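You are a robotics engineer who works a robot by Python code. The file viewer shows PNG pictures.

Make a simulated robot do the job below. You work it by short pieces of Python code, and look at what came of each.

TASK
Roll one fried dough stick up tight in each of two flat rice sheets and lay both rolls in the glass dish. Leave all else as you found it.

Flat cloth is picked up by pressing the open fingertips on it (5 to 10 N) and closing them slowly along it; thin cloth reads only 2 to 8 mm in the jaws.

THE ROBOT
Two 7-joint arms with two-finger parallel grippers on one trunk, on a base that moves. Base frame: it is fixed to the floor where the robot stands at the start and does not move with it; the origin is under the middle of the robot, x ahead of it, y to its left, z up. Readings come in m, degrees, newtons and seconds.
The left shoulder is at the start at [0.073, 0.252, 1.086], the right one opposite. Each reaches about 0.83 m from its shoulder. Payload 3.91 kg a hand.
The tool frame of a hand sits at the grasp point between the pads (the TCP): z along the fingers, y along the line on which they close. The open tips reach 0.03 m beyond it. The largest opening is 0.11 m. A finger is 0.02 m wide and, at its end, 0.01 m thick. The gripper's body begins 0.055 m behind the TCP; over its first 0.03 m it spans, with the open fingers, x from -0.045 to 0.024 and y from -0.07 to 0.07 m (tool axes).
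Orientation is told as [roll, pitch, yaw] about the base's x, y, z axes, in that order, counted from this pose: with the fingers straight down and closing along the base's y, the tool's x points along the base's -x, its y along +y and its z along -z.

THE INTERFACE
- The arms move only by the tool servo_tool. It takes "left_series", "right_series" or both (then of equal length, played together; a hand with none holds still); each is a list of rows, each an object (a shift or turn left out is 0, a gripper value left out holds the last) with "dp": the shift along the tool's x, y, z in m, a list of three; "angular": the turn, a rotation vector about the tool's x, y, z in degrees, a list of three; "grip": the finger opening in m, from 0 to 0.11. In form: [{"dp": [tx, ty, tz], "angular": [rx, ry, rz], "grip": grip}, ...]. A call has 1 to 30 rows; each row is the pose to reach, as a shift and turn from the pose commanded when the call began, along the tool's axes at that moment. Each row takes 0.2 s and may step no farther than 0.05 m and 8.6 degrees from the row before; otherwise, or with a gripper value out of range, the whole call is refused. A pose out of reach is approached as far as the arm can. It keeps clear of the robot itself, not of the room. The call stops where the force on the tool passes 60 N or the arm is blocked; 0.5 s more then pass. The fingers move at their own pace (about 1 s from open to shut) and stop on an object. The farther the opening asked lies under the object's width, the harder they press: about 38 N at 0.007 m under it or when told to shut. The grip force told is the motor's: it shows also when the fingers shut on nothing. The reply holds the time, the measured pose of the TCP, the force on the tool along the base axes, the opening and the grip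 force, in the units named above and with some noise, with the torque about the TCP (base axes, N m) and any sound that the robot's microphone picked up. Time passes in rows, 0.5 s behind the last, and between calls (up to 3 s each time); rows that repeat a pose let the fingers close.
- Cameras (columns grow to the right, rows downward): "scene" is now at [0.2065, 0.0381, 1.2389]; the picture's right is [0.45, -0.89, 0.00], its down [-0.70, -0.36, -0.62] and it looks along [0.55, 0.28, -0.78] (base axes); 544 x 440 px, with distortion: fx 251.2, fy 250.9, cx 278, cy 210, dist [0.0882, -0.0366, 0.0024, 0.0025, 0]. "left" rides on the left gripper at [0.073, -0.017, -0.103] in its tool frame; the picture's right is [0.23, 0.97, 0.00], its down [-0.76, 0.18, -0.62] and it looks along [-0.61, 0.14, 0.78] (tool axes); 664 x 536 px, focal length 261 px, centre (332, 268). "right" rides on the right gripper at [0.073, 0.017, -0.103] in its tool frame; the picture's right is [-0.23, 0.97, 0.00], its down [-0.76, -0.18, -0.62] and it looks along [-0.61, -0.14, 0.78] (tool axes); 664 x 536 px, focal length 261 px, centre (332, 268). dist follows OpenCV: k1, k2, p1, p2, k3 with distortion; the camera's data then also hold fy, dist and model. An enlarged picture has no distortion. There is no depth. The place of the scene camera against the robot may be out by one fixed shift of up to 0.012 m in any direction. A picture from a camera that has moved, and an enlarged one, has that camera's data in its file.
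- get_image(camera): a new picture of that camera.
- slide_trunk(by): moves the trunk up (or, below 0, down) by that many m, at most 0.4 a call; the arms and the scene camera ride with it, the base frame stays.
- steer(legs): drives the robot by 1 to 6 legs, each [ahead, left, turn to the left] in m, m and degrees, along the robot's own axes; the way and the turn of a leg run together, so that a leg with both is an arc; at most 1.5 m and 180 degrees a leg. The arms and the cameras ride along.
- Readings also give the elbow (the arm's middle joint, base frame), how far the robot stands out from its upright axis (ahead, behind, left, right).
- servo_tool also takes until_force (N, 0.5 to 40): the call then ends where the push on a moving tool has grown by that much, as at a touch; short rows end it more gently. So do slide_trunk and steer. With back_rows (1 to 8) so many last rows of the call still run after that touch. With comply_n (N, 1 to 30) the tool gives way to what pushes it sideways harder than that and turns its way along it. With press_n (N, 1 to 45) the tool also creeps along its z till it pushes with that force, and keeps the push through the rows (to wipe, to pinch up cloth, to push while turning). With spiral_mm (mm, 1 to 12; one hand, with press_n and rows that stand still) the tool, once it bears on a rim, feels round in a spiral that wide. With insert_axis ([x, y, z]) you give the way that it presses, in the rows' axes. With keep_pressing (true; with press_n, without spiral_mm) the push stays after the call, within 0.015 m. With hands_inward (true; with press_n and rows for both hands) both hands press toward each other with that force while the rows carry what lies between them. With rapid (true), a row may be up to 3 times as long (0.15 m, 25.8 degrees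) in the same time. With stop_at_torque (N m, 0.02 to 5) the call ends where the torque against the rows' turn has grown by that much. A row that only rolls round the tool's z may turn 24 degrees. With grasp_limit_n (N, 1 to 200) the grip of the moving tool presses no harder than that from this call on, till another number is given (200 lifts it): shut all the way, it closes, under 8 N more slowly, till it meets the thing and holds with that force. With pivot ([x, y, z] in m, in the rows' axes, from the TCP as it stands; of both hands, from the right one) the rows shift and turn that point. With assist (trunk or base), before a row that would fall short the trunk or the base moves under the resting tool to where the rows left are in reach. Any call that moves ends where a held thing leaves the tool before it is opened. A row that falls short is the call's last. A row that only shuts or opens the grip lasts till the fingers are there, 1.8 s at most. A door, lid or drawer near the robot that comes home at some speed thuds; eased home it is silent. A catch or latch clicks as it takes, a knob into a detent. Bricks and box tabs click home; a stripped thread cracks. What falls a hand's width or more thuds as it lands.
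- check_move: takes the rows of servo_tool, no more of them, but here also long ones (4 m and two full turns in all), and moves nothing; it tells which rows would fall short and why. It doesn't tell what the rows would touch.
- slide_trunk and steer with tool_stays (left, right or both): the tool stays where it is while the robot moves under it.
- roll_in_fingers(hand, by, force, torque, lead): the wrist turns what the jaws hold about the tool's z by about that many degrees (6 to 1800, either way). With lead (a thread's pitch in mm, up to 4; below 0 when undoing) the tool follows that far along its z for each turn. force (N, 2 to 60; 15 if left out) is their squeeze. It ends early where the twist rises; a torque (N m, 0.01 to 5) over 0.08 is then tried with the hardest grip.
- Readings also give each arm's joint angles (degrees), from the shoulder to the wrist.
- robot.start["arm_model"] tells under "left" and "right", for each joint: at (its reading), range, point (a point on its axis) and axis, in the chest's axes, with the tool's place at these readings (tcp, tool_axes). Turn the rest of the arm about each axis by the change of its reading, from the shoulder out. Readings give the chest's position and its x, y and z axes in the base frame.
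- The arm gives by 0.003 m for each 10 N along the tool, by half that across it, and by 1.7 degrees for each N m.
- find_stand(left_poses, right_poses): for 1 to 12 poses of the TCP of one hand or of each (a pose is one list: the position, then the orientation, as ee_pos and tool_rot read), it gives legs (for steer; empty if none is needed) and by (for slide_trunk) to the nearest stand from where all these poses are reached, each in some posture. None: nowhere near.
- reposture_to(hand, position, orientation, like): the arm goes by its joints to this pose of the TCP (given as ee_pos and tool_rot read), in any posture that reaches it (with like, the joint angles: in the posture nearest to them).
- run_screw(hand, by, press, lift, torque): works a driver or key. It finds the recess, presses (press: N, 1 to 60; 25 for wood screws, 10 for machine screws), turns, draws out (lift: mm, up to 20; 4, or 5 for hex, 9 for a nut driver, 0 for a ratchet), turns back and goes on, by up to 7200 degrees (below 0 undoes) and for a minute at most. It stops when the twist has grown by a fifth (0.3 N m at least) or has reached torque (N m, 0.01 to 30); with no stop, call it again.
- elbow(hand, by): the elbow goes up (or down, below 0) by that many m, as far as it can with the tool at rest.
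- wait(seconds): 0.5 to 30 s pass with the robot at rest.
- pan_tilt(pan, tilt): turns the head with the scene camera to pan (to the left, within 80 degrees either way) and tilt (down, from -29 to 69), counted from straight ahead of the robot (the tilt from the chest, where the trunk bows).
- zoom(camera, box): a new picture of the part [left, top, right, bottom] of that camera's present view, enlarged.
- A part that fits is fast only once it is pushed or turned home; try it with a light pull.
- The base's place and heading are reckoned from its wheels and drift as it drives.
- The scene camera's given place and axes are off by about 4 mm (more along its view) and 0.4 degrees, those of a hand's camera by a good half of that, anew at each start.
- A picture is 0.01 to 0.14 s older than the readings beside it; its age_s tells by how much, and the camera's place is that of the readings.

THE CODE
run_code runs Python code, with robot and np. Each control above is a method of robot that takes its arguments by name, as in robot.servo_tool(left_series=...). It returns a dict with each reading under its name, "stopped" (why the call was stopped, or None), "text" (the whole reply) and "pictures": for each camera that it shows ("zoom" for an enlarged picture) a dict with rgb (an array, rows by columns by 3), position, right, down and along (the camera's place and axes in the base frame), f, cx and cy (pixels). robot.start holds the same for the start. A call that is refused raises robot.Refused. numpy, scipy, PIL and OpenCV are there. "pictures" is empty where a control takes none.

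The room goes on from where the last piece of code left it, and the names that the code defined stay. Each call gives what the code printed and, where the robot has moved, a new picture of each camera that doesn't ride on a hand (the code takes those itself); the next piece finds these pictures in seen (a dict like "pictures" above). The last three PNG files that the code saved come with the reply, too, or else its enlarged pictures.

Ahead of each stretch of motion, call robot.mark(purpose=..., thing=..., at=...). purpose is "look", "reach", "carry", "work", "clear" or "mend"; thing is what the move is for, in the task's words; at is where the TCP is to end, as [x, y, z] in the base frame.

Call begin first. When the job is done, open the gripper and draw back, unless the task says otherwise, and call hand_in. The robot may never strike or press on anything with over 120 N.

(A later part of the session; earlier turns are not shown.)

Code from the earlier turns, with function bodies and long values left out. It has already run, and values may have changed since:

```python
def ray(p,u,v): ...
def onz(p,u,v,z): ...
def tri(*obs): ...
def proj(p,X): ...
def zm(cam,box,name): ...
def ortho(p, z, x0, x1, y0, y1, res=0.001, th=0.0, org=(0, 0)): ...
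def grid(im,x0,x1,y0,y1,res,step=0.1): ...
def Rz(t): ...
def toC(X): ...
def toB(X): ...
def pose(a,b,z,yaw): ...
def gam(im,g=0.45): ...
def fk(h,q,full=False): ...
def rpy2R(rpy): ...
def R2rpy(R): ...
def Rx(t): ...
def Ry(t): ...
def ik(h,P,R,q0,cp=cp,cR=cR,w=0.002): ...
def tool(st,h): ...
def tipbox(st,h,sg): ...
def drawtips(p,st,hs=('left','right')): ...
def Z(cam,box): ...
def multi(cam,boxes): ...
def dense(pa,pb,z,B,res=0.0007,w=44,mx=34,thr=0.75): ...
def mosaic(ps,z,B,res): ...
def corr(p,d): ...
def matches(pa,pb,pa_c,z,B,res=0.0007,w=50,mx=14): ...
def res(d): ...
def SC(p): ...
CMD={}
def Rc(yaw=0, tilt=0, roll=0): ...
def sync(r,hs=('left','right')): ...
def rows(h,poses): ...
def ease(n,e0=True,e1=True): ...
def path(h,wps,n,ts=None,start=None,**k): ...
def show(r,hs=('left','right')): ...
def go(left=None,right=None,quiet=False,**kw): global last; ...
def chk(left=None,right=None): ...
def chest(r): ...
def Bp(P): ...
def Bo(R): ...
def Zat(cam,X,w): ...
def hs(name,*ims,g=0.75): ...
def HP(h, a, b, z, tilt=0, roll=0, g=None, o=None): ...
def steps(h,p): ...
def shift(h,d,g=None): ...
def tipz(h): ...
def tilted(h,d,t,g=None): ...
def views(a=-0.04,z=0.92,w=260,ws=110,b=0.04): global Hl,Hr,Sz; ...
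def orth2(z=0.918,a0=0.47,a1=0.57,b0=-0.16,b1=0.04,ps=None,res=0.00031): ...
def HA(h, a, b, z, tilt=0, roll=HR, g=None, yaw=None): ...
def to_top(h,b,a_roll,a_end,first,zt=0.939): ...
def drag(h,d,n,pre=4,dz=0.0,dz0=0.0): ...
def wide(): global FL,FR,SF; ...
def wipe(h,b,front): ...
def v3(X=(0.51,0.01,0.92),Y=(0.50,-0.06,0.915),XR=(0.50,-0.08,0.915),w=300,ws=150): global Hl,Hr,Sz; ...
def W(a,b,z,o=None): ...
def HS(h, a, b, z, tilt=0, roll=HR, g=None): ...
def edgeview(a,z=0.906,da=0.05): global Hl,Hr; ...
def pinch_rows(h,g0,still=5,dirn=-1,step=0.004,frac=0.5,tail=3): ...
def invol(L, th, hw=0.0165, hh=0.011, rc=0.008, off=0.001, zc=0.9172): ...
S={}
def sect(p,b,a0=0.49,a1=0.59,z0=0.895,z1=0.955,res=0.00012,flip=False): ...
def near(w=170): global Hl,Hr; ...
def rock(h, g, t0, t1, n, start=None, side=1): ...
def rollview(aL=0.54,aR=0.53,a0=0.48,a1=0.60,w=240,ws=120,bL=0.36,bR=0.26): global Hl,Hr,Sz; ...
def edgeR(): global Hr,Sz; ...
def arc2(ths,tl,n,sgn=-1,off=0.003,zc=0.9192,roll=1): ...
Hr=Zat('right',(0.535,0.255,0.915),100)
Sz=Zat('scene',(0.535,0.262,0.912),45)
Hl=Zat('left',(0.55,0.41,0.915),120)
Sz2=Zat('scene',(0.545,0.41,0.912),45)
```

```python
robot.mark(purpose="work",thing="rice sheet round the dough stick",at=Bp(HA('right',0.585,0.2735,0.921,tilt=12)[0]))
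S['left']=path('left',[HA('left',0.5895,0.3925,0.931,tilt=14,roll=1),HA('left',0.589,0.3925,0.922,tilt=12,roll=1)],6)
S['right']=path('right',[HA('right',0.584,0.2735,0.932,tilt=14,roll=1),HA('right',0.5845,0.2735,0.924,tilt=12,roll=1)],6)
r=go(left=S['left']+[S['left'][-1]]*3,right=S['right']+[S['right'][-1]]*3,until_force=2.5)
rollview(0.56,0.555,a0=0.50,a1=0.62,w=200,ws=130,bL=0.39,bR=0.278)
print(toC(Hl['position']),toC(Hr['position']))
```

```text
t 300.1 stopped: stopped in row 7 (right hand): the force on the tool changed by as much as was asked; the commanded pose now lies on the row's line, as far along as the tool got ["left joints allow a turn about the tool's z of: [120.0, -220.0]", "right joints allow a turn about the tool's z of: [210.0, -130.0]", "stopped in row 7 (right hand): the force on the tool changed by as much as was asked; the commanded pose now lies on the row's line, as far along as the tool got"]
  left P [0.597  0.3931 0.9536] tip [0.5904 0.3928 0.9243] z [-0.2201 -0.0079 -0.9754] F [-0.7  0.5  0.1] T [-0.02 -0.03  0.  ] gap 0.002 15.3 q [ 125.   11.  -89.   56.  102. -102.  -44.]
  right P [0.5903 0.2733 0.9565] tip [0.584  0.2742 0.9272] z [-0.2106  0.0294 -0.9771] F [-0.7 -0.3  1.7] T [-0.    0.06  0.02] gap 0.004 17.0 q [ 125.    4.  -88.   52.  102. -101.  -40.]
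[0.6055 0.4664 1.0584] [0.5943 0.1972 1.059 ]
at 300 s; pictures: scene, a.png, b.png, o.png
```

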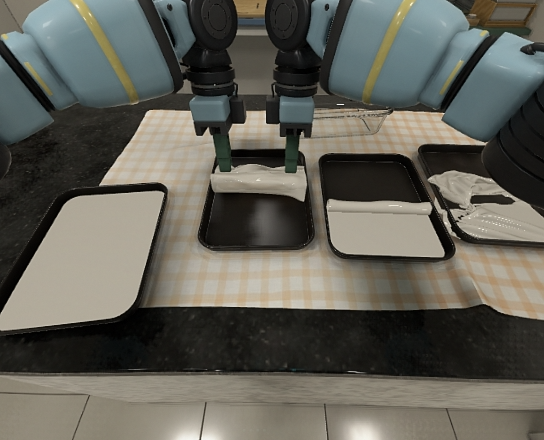

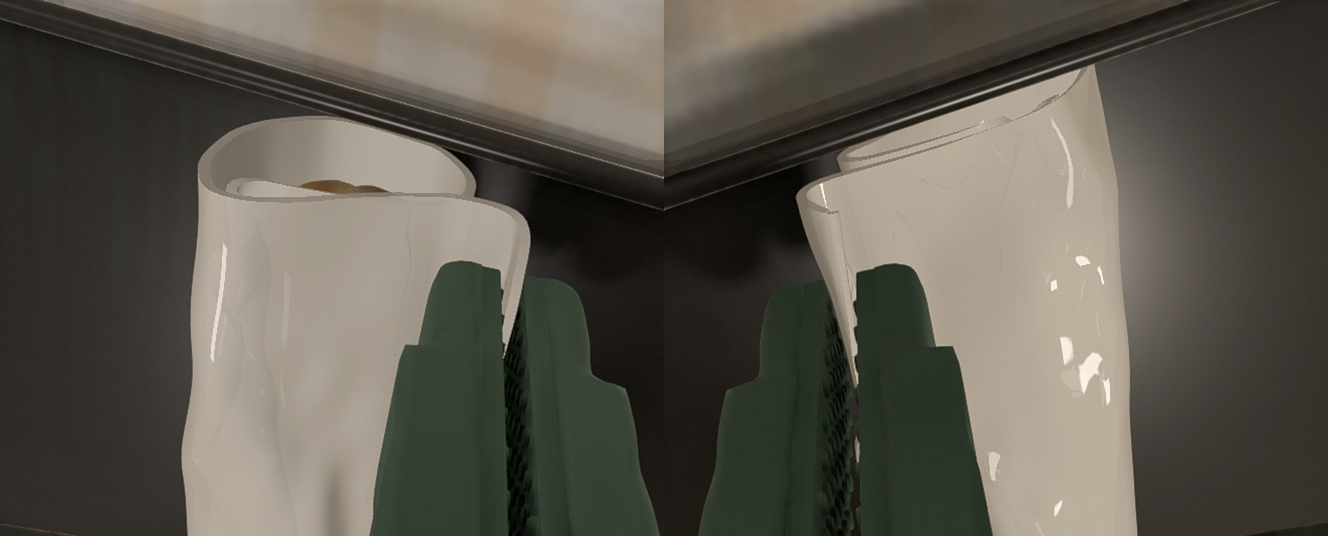

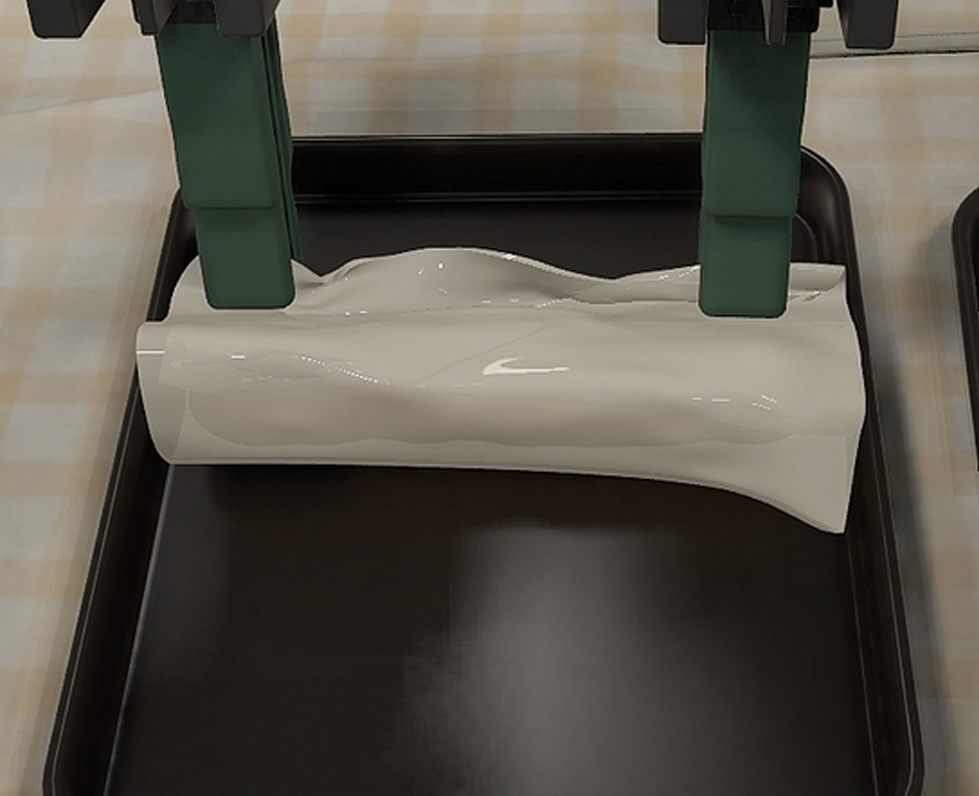

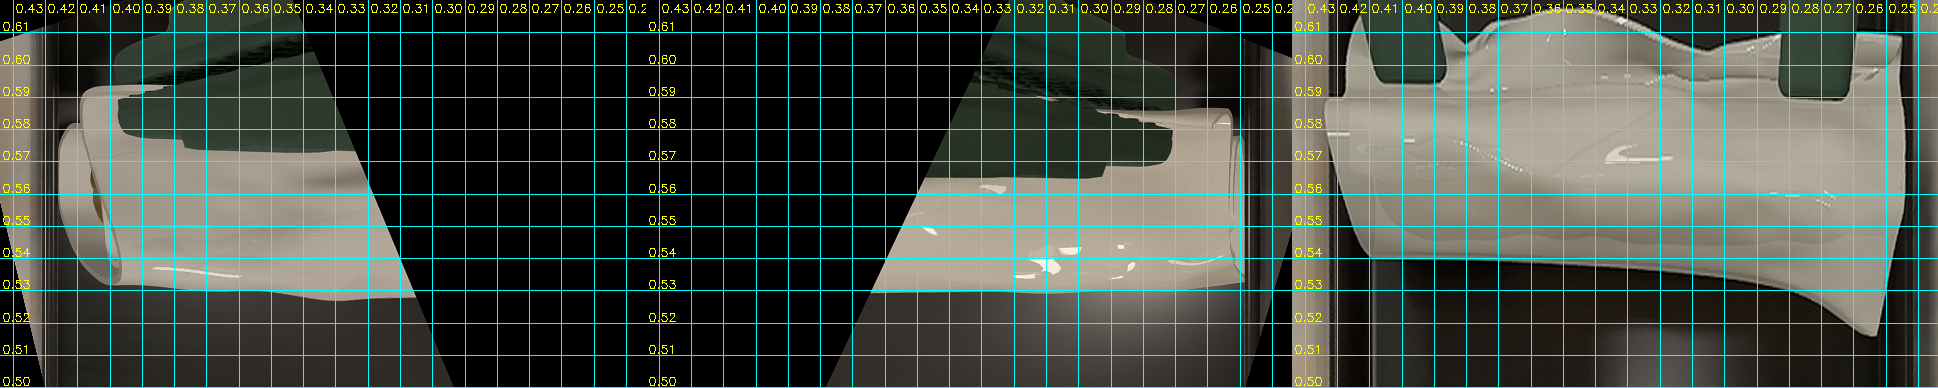

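```python
robot.mark(purpose="work",thing="rice sheet round the dough stick",at=Bp(HA('left',0.591,0.3925,0.912,tilt=10)[0]))
S['left']=path('left',[HA('left',0.591,0.3925,0.912,tilt=10,roll=1)],6)
S['right']=path('right',[HA('right',0.589,0.274,0.921,tilt=10,roll=1)],6)
r=go(left=S['left']+[S['left'][-1]]*3,right=S['right']+[S['right'][-1]]*3,until_force=2.2)
rollview(0.565,0.56,a0=0.50,a1=0.62,w=200,ws=130,bL=0.39,bR=0.278)
print(toC(Hl['position']),toC(Hr['position']))
```

```text
t 301.3 stopped: stopped in row 3 (right hand): the force on the tool changed by as much as was asked; the commanded pose now lies on the row's line, as far along as the tool got ["left joints allow a turn about the tool's z of: [120.0, -220.0]", "right joints allow a turn about the tool's z of: [210.0, -130.0]", "stopped in row 3 (right hand): the force on the tool changed by as much as was asked; the commanded pose now lies on the row's line, as far along as the tool got"]
  left P [0.5965 0.3924 0.9528] tip [0.5902 0.392  0.9235] z [-0.21   -0.0119 -0.9776] F [-0.7  0.  -1. ] T [-0.01 -0.01  0.  ] gap 0.002 15.2 q [ 124.   11.  -89.   57.  102. -102.  -44.]
  right P [0.5911 0.2724 0.9556] tip [0.585  0.2733 0.9262] z [-0.2038  0.0293 -0.9786] F [ 0.4 -0.2  0.7] T [-0.02  0.02  0.  ] gap 0.004 16.7 q [ 124.    4.  -88.   52.  102. -101.  -40.]
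[0.605  0.4678 1.0562] [0.5935 0.1958 1.0585]
at 301 s; pictures: scene, a.png, b.png, o.png
```

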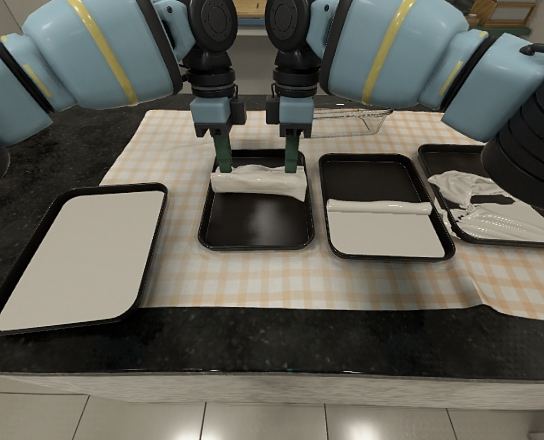

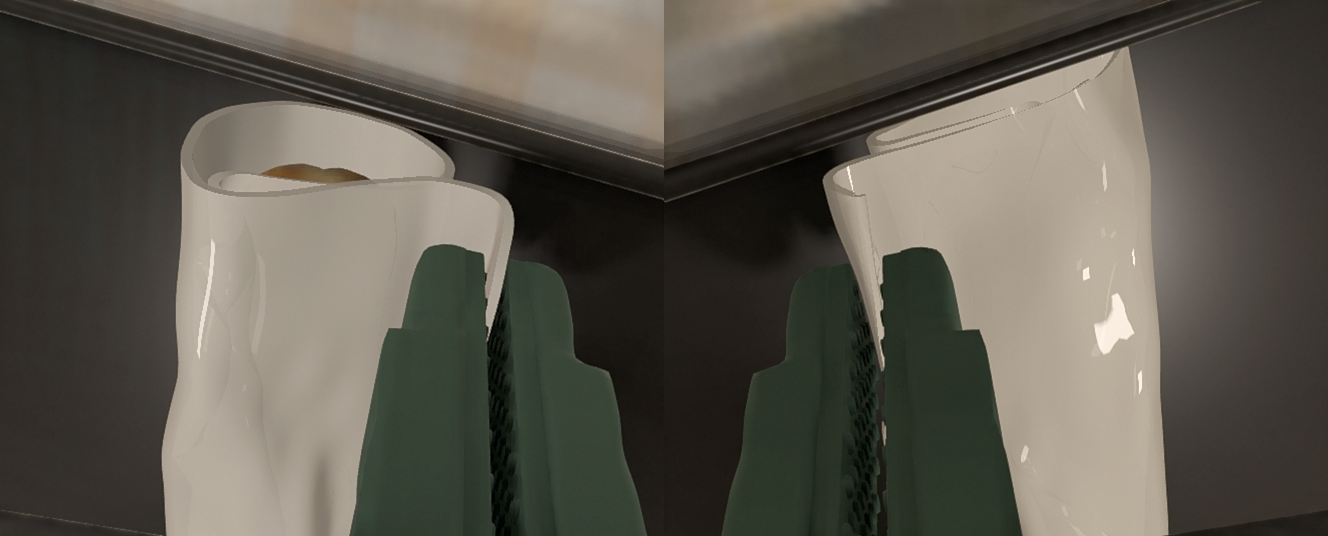

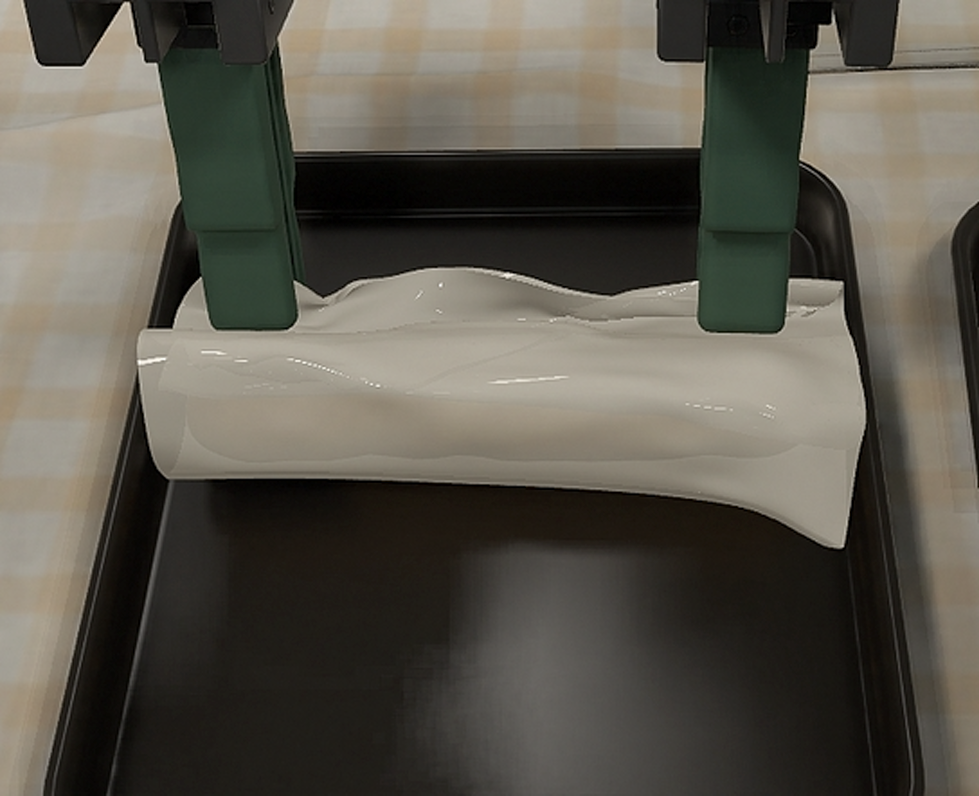

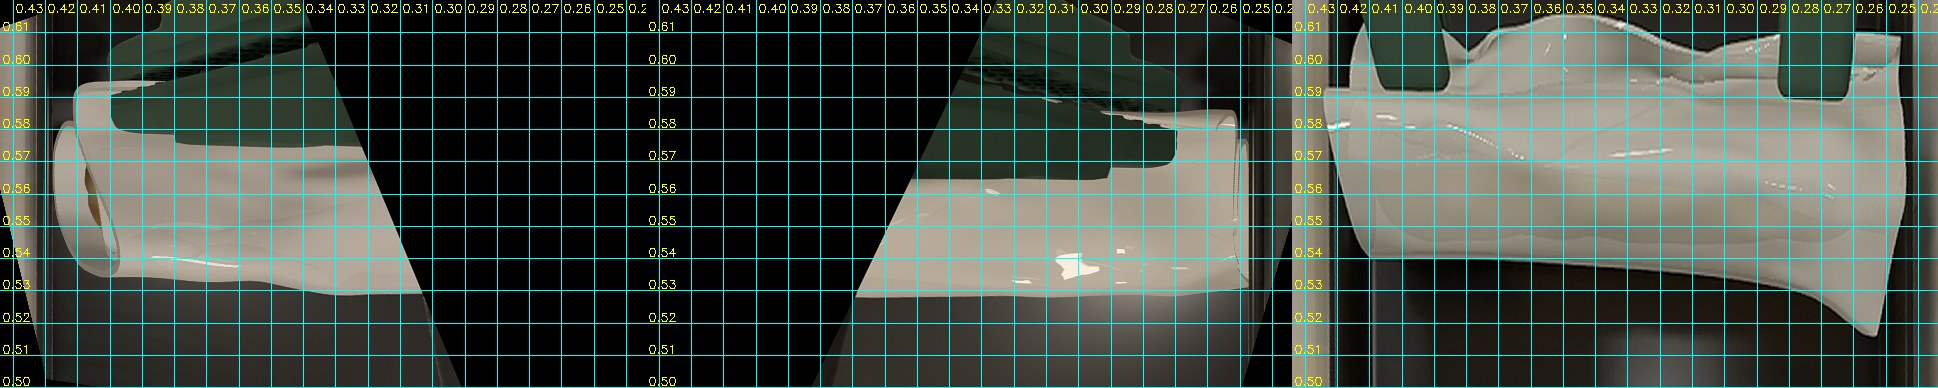

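```python
robot.mark(purpose="work",thing="rice sheet round the dough stick",at=Bp(HA('left',0.592,0.392,0.912,tilt=10)[0]))
S['left']=path('left',[HA('left',0.592,0.392,0.912,tilt=10,roll=1)],6)
r=go(left=S['left']+[S['left'][-1]]*3,until_force=2.2);show(r,('right',))
rollview(0.565,0.56,a0=0.50,a1=0.62,w=200,ws=130,bL=0.39,bR=0.278)
print(toC(Hl['position']),toC(Hr['position']))
```

```text
t 303.3 stopped: None ["left joints allow a turn about the tool's z of: [130.0, -220.0]"]
  left P [0.5976 0.3933 0.9429] tip [0.5924 0.3929 0.9134] z [-0.1723 -0.0136 -0.985 ] F [-0.  -0.7  1.2] T [-0.01  0.01  0.04] gap 0.002 15.2 q [124.  13. -89.  60. 100. -99. -42.]
t 303.3 stopped: None ["left joints allow a turn about the tool's z of: [130.0, -220.0]"]
  right P [0.5909 0.2724 0.9553] tip [0.5848 0.2733 0.9259] z [-0.2038  0.0293 -0.9786] F [ 0.7 -0.2  1. ] T [ 0.01  0.04 -0.02] gap 0.004 16.7 q [ 124.    4.  -88.   52.  102. -101.  -40.]
[0.6    0.468  1.0443] [0.5932 0.1957 1.0583]
at 303 s; pictures: scene, a.png, b.png, o.png
```

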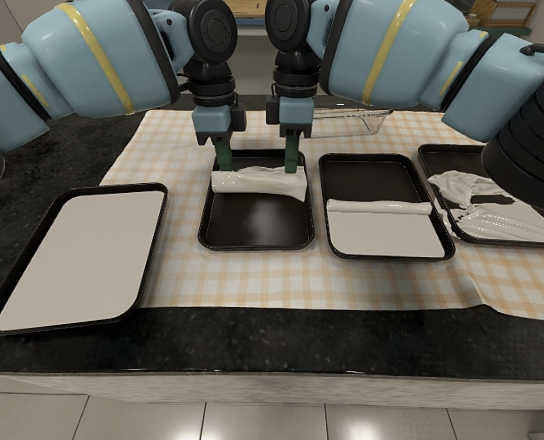

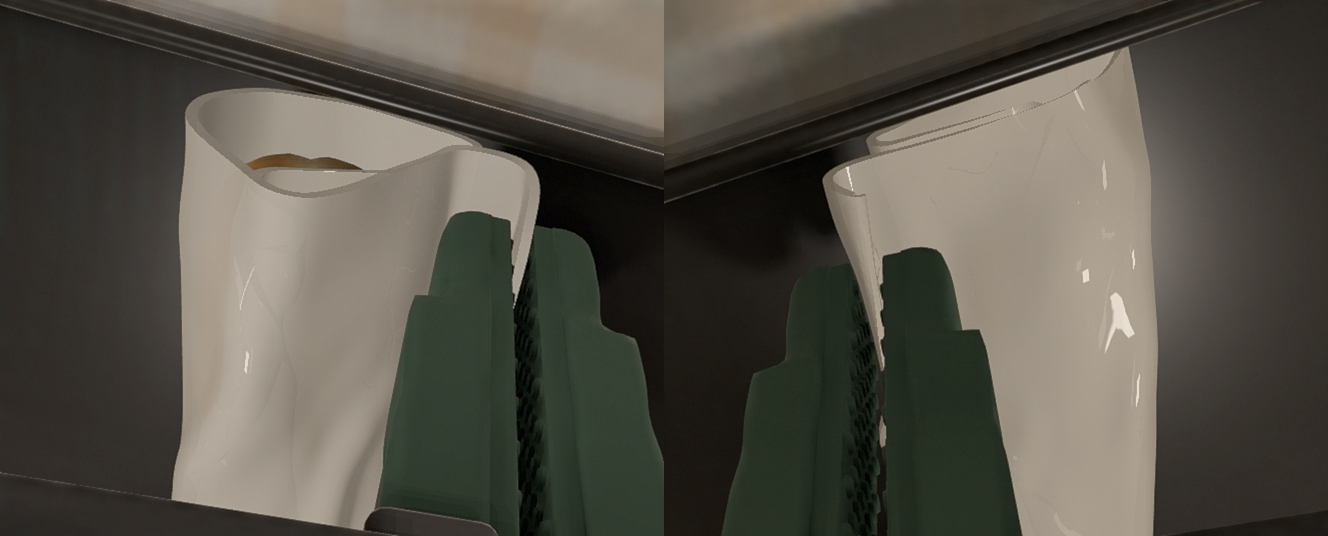

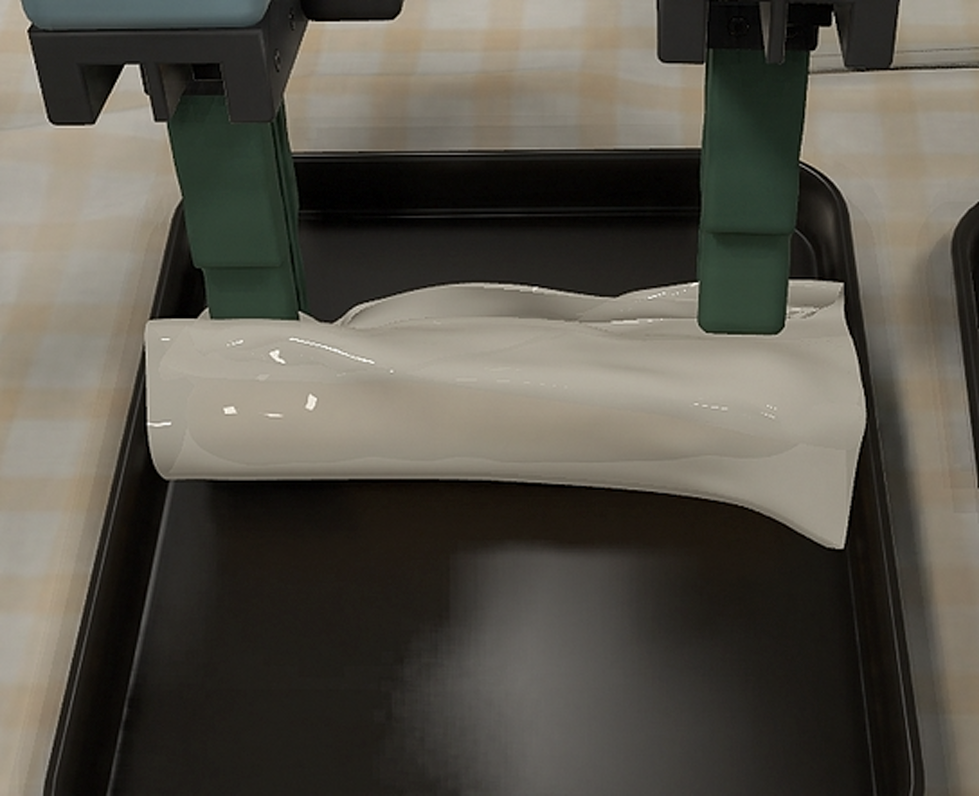

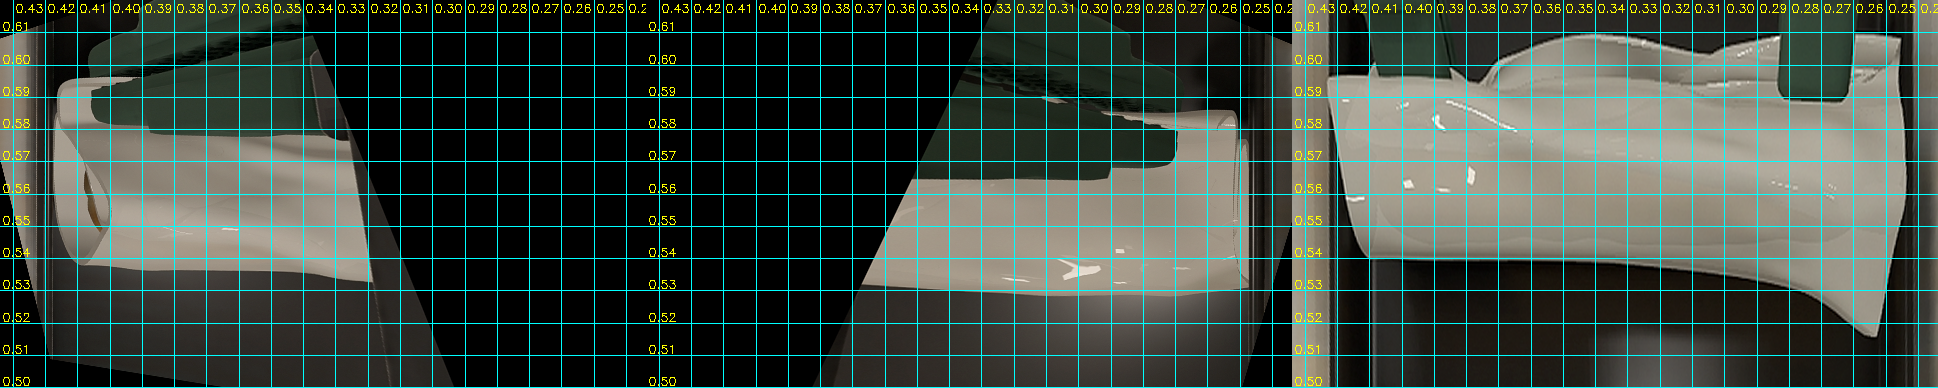

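```python
robot.mark(purpose="clear",thing="roll",at=Bp(HA('right',0.60,0.2745,0.948,tilt=4)[0]))
Lw=[HA('left',0.594,0.3925,0.911,tilt=8,roll=1,g=0.006),HA('left',0.596,0.3925,0.9105,tilt=7,roll=1,g=0.010)]
Lw+=path('left',[HA('left',0.610,0.3925,0.9105,tilt=4,roll=1,g=0.010),HA('left',0.618,0.392,0.922,tilt=3,roll=1,g=0.010),HA('left',0.606,0.391,0.950,tilt=2,roll=1,g=0.010)],10,ts=[0,1.2,2,3],start=Lw[-1])
Rw=[HA('right',0.587,0.2735,0.926,tilt=11,roll=1,g=0.008),HA('right',0.589,0.2735,0.925,tilt=10,roll=1,g=0.012)]
Rw+=path('right',[HA('right',0.603,0.2735,0.917,tilt=6,roll=1,g=0.012),HA('right',0.614,0.2735,0.924,tilt=4,roll=1,g=0.012),HA('right',0.604,0.2745,0.950,tilt=2,roll=1,g=0.012)],10,ts=[0,1.2,2,3],start=Rw[-1])
chk(left=Lw,right=Rw)
r=go(left=Lw,right=Rw,grasp_limit_n=200)
rollview(0.57,0.565,a0=0.50,a1=0.63,w=230,ws=130,bL=0.38,bR=0.285)
print(toC(Hl['position']),toC(Hr['position']))
```

```text
every row is in reach
t 306.3 stopped: None ["left joints allow a turn about the tool's z of: [130.0, -210.0]", "right joints allow a turn about the tool's z of: [210.0, -130.0]"]
  left P [0.6063 0.3923 0.9794] tip [0.6054 0.3918 0.9494] z [-0.0282 -0.0151 -0.9995] F [-0.2 -0.5  0.3] T [ 0.03 -0.02 -0.02] gap 0.0102 0.0 q [128.  15. -88.  66.  97. -97. -39.]
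  right P [0.6064 0.2752 0.9812] tip [0.6054 0.2757 0.9512] z [-0.0328  0.0182 -0.9993] F [ 1.4  0.4 -0.2] T [ 0.    0.01 -0.01] gap 0.012 0.0 q [127.   6. -87.  58.  96. -97. -37.]
[0.5931 0.4671 1.0828] [0.5909 0.1997 1.0839]
at 306 s; pictures: scene, a.png, b.png, o.png
```

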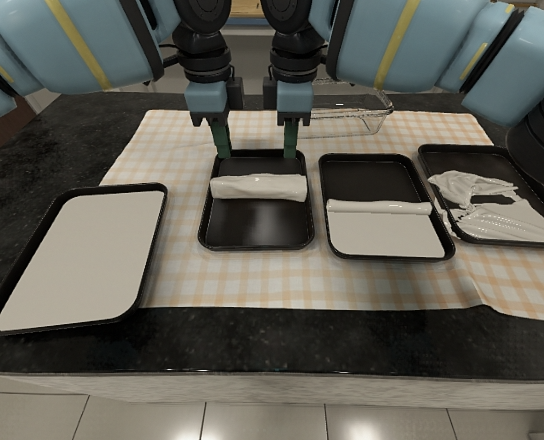

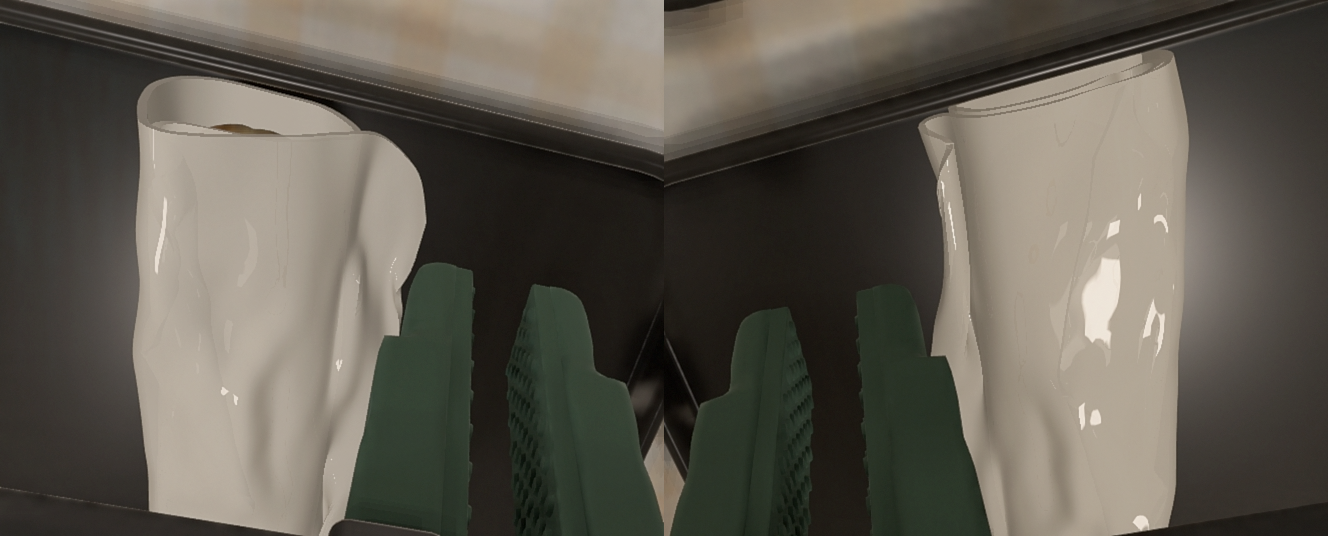

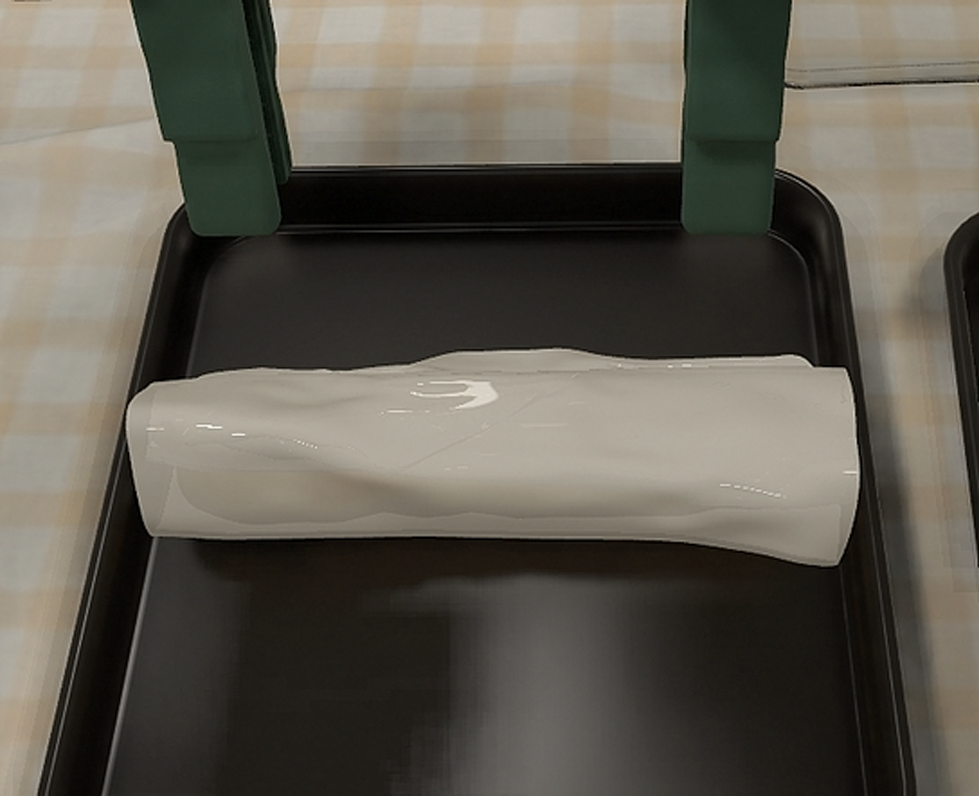

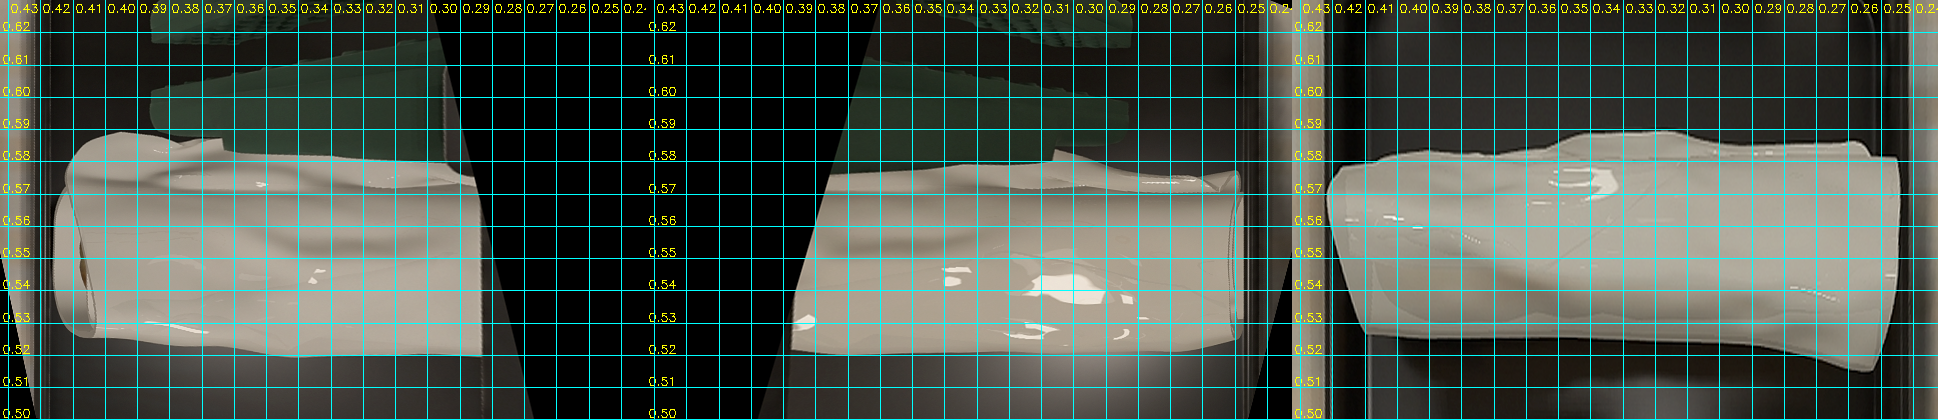

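```python
YAW=-0.5
robot.mark(purpose="reach",thing="roll",at=Bp(HA('right',0.543,0.283,0.912)[0]))
n=12
s=path('left',[HA('left',0.565,0.386,0.950,roll=6),HA('left',0.548,0.382,0.935,roll=10),HA('left',0.548,0.382,0.912,roll=10)],n,ts=[0,2,3,4.2])
S['left']=[(P,R,0.108) for P,R,g in s]
s=path('right',[HA('right',0.575,0.280,0.952,roll=2),HA('right',0.546,0.283,0.948,roll=2),HA('right',0.543,0.283,0.938,roll=2)],n,ts=[0,1.6,3,4.2])
S['right']=[(P,R,0.062) for P,R,g in s]
chk(left=S['left'],right=S['right'])
r=go(left=S['left'],right=S['right'])
rollview(0.555,0.555,a0=0.48,a1=0.62,w=260,ws=140,bL=0.38,bR=0.285)
print(toC(Hl['position']),toC(Hr['position']))
```

```text
every row is in reach
t 309.1 stopped: None ["left joints allow a turn about the tool's z of: [140.0, -200.0]", "right joints allow a turn about the tool's z of: [150.0, -150.0]"]
  left P [0.5479 0.3874 0.9412] tip [0.5481 0.3822 0.9117] z [ 0.0058 -0.1737 -0.9848] F [-0.4 -0.4 -0.9] T [0.02 0.01 0.02] gap 0.1079 0.0 q [123.  26. -86.  90.  96. -86. -26.]
  right P [0.543  0.2823 0.9668] tip [0.5432 0.2833 0.9368] z [ 0.0054  0.0331 -0.9994] F [0.2 0.5 1. ] T [-0.02  0.02  0.  ] gap 0.0617 0.0 q [128.  14. -88.  82.  97. -93. -22.]
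[0.5314 0.4758 1.0292] [0.5257 0.2045 1.0677]
at 309 s; pictures: scene, a.png, b.png, o.png
```

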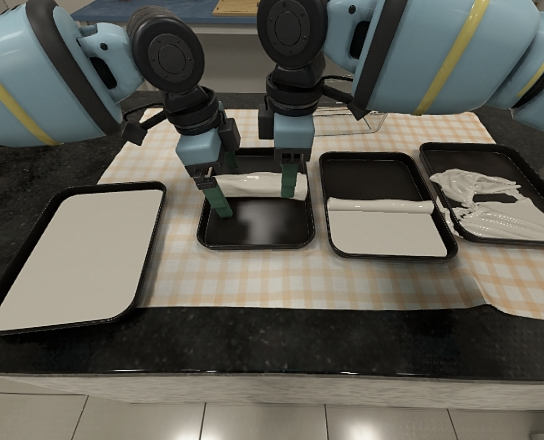

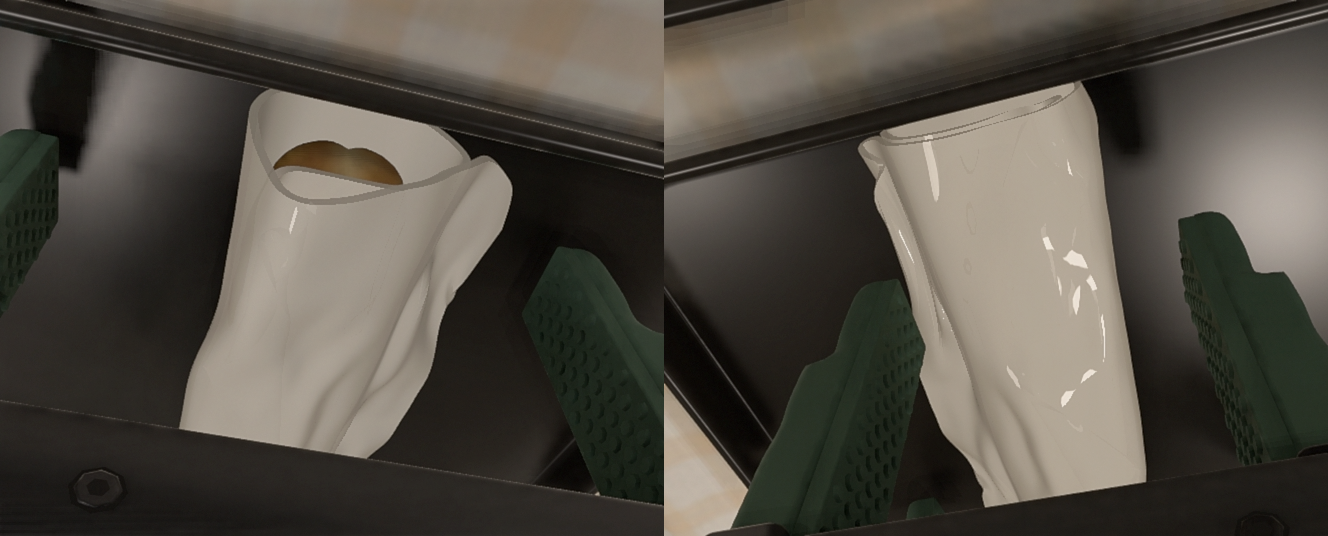

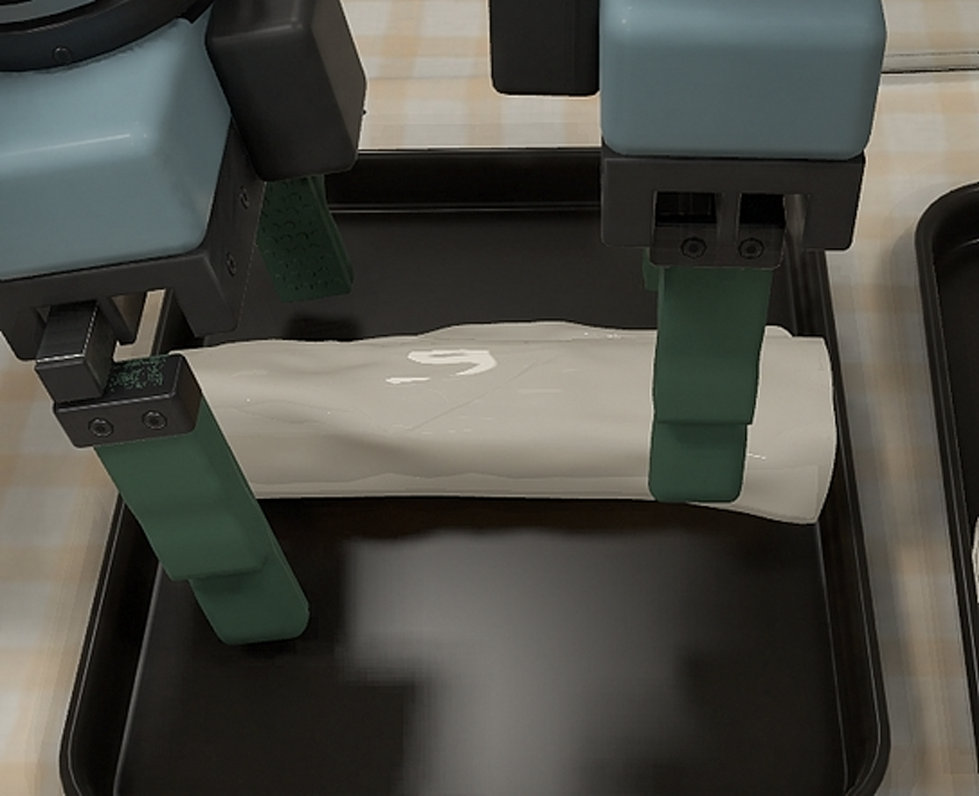

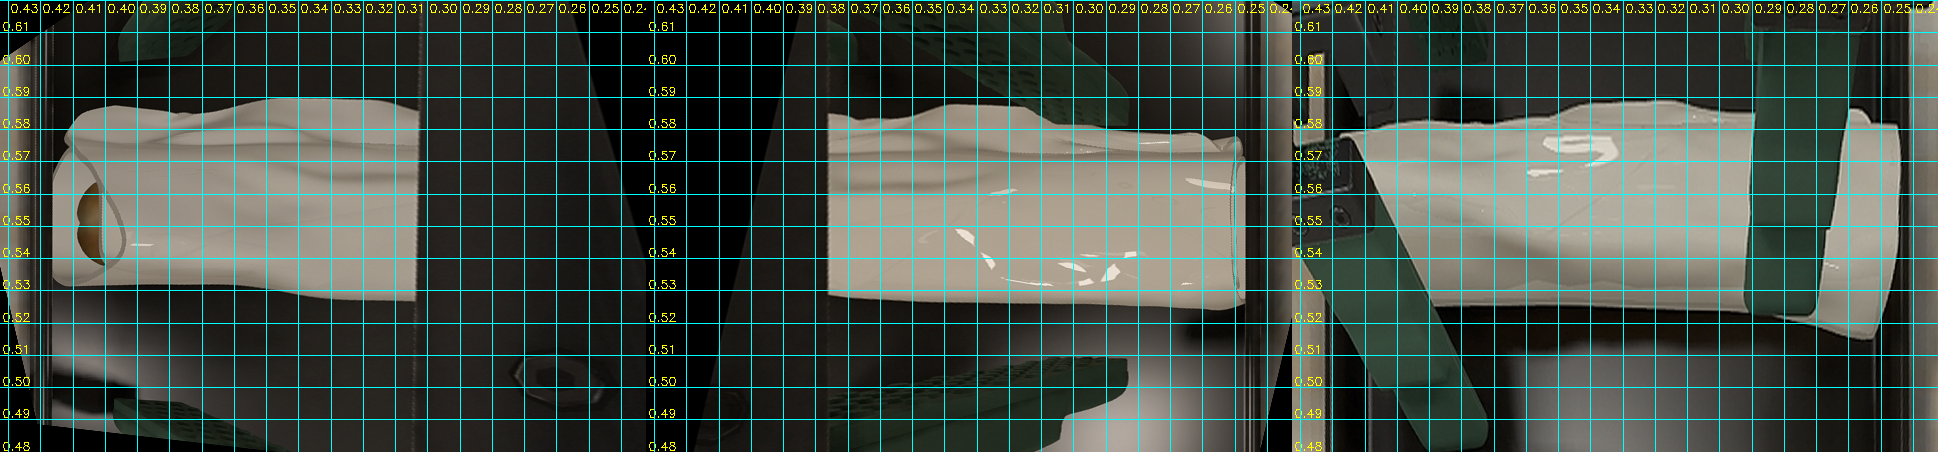

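```python
robot.mark(purpose="reach",thing="roll",at=Bp(HA('right',0.5405,0.283,0.911)[0]))
r=go(left=[shift('left',(0,0,-0.002*i)) for i in range(1,5)],until_force=4)
r=go(left=[CMD['left'][:2]+(None,)]*5,press_n=18,keep_pressing=True)
s=path('right',[HA('right',0.5405,0.283,0.931,roll=2),HA('right',0.5405,0.283,0.912,roll=2)],7)
r=go(right=s,until_force=3)
rollview(0.555,0.555,a0=0.48,a1=0.62,w=260,ws=140,bL=0.38,bR=0.275)
```

```text
t 310.6 stopped: stopped in row 4 (left hand): the force on the tool changed by as much as was asked; the commanded pose now lies on the row's line, as far along as the tool got ["left joints allow a turn about the tool's z of: [140.0, -200.0]", "stopped in row 4 (left hand): the force on the tool changed by as much as was asked; the commanded pose now lies on the row's line, as far along as the tool got"]
  left P [0.5485 0.3889 0.9349] tip [0.5486 0.3837 0.9054] z [ 0.004  -0.1737 -0.9848] F [-0.  -0.1  1.2] T [-0.01  0.07 -0.02] gap 0.1078 0.0 q [122.  26. -86.  90.  96. -85. -27.]
t 312.1 stopped: stopped in row 5 (left hand): the force on the tool passed its limit at 82 N (the readings are from after the stop); the commanded pose is now the measured one ["left joints allow a turn about the tool's z of: [140.0, -200.0]", 'stops so far: 1, the hardest at 82 N', 'stopped in row 5 (left hand): the force on the tool passed its limit at 82 N (the readings are from after the stop); the commanded pose is now the measured one']
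  left P [0.5483 0.3857 0.9374] tip [0.5482 0.3803 0.9079] z [-0.0021 -0.1771 -0.9842] F [-0.4 -0.5 -0.3] T [ 0.06 -0.02  0.02] gap 0.1079 0.1 q [122.  26. -86.  89.  96. -86. -27.]
t 314.3 stopped: None ["right joints allow a turn about the tool's z of: [190.0, -150.0]", 'stops so far: 1, the hardest at 82 N']
  right P [0.5395 0.2816 0.9412] tip [0.5397 0.2826 0.9112] z [ 0.0054  0.0331 -0.9994] F [ 0.2 -0.4  0. ] T [ 0.01 -0.03  0.01] gap 0.0617 0.4 q [126.  15. -89.  83.  95. -91. -21.]
at 315 s; hardest force stop 82 N; pictures: scene, a.png, b.png, o.png
```

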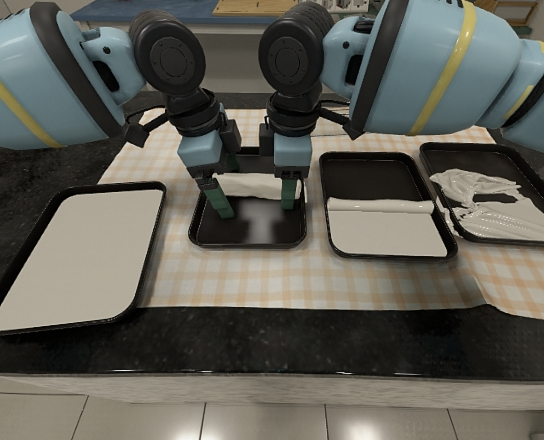

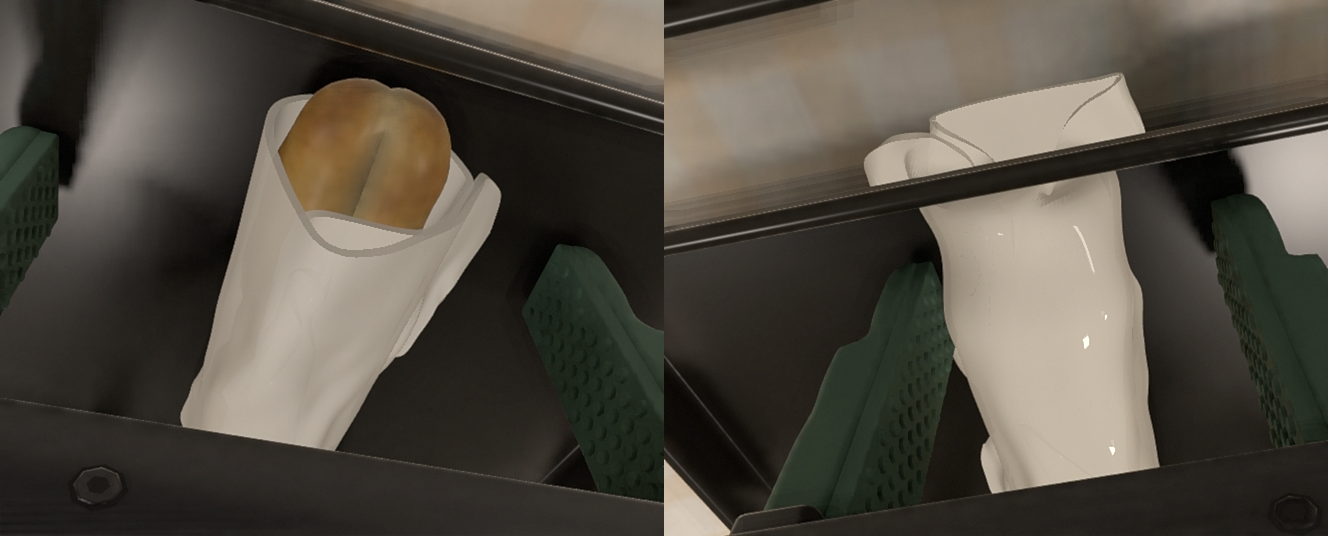

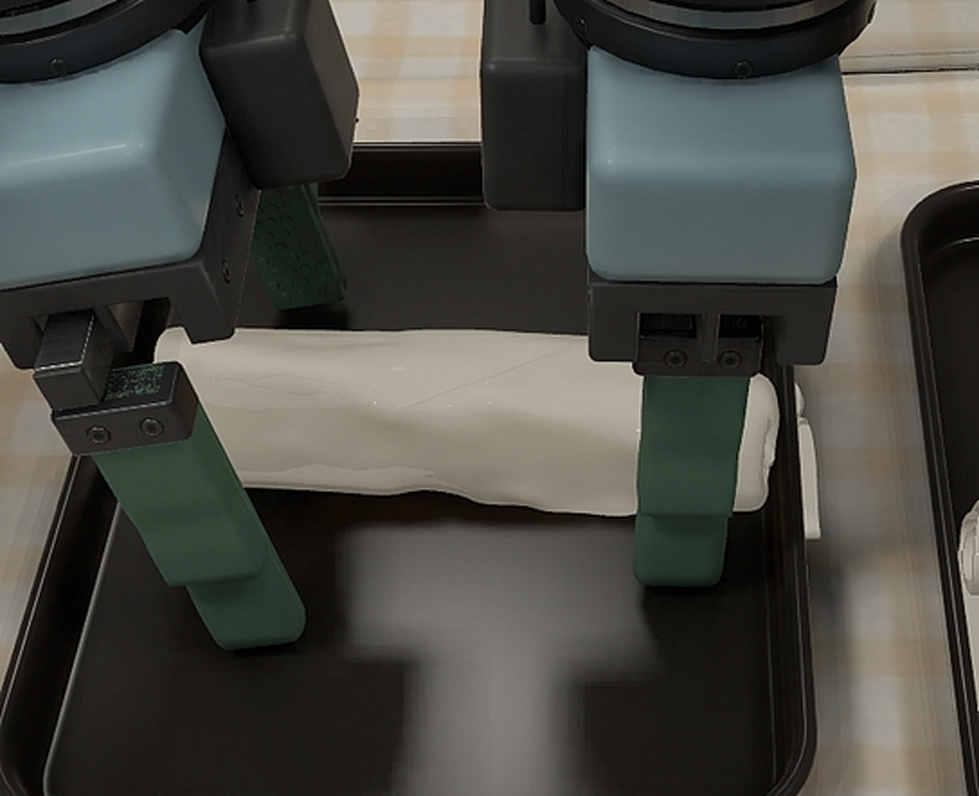

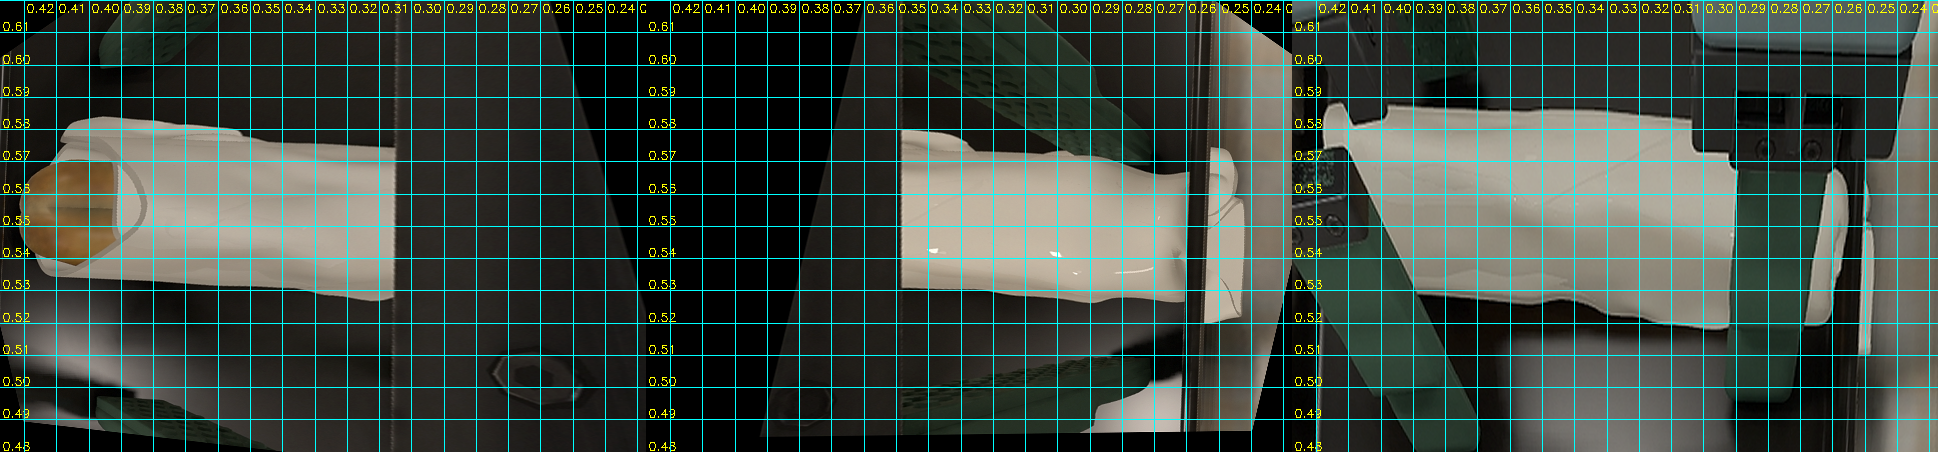

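```python
Hr=Zat('right',(0.548,0.262,0.912),130);Sz=Zat('scene',(0.545,0.262,0.912),50);hs('a.png',Hr,Sz,g=0.55)
Hl=Zat('left',(0.553,0.405,0.915),200);Sz2=Zat('scene',(0.54,0.33,0.912),210);hs('b.png',Hl,Sz2,g=0.6)
Hl=robot.get_image(camera='left')['pictures']['left'];Hr2=robot.get_image(camera='right')['pictures']['right']
hs('o.png',Hl,Hr2,g=0.6)
print(toC(Hr['position']));print(last['text'])
```

```text
[0.523  0.2058 1.0418]
time: 314.3
left_ee_pos: [0.0861, 0.6645, 0.9368]
left_tool_rot: [0.3, -10.4, -42.7]
left_wrist_force: [0.9, 0.4, -0.5]
left_ft_torque: [0.01, -0.01, 0.03]
left_finger_gap: 0.1079
left_grip_force: 0.1
left_joint angles: [122.3, 26.2, -85.7, 89.4, 95.8, -85.5, -26.5]
left_elbow: [-0.2401, 0.7446, 1.0979]
right_ee_pos: [0.1569, 0.588, 0.9412]
right_tool_rot: [-0.3, -1.9, 137.3]
right_wrist_force: [0.4, -0.1, 0.0]
right_ft_torque: [0.03, -0.01, 0.01]
right_finger_gap: 0.0617
right_grip_force: 0.4
right_joint angles: [125.6, 14.8, -89.3, 83.4, 94.9, -90.6, -21.4]
right_elbow: [0.2675, 0.295, 1.115]
right joints allow a turn about the tool's z of: [190.0, -150.0]
trunk travel left (down, up): [-0.351, 0.163]
robot x, y, heading: [-0.231, 0.2122, 47.3]
stands out: [0.619, 0.306, 0.439, 0.371]
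chest position: [-0.1947, 0.2506, 1.0975]
chest axes: [[0.5849, 0.6304, -0.5104], [-0.7331, 0.6801, 0.0], [0.3471, 0.3741, 0.8599]]
head pan, tilt: [0.0, 50.0]
stops so far: 1, the hardest at 82 N
at 315 s; pictures: a.png, b.png, o.png
```

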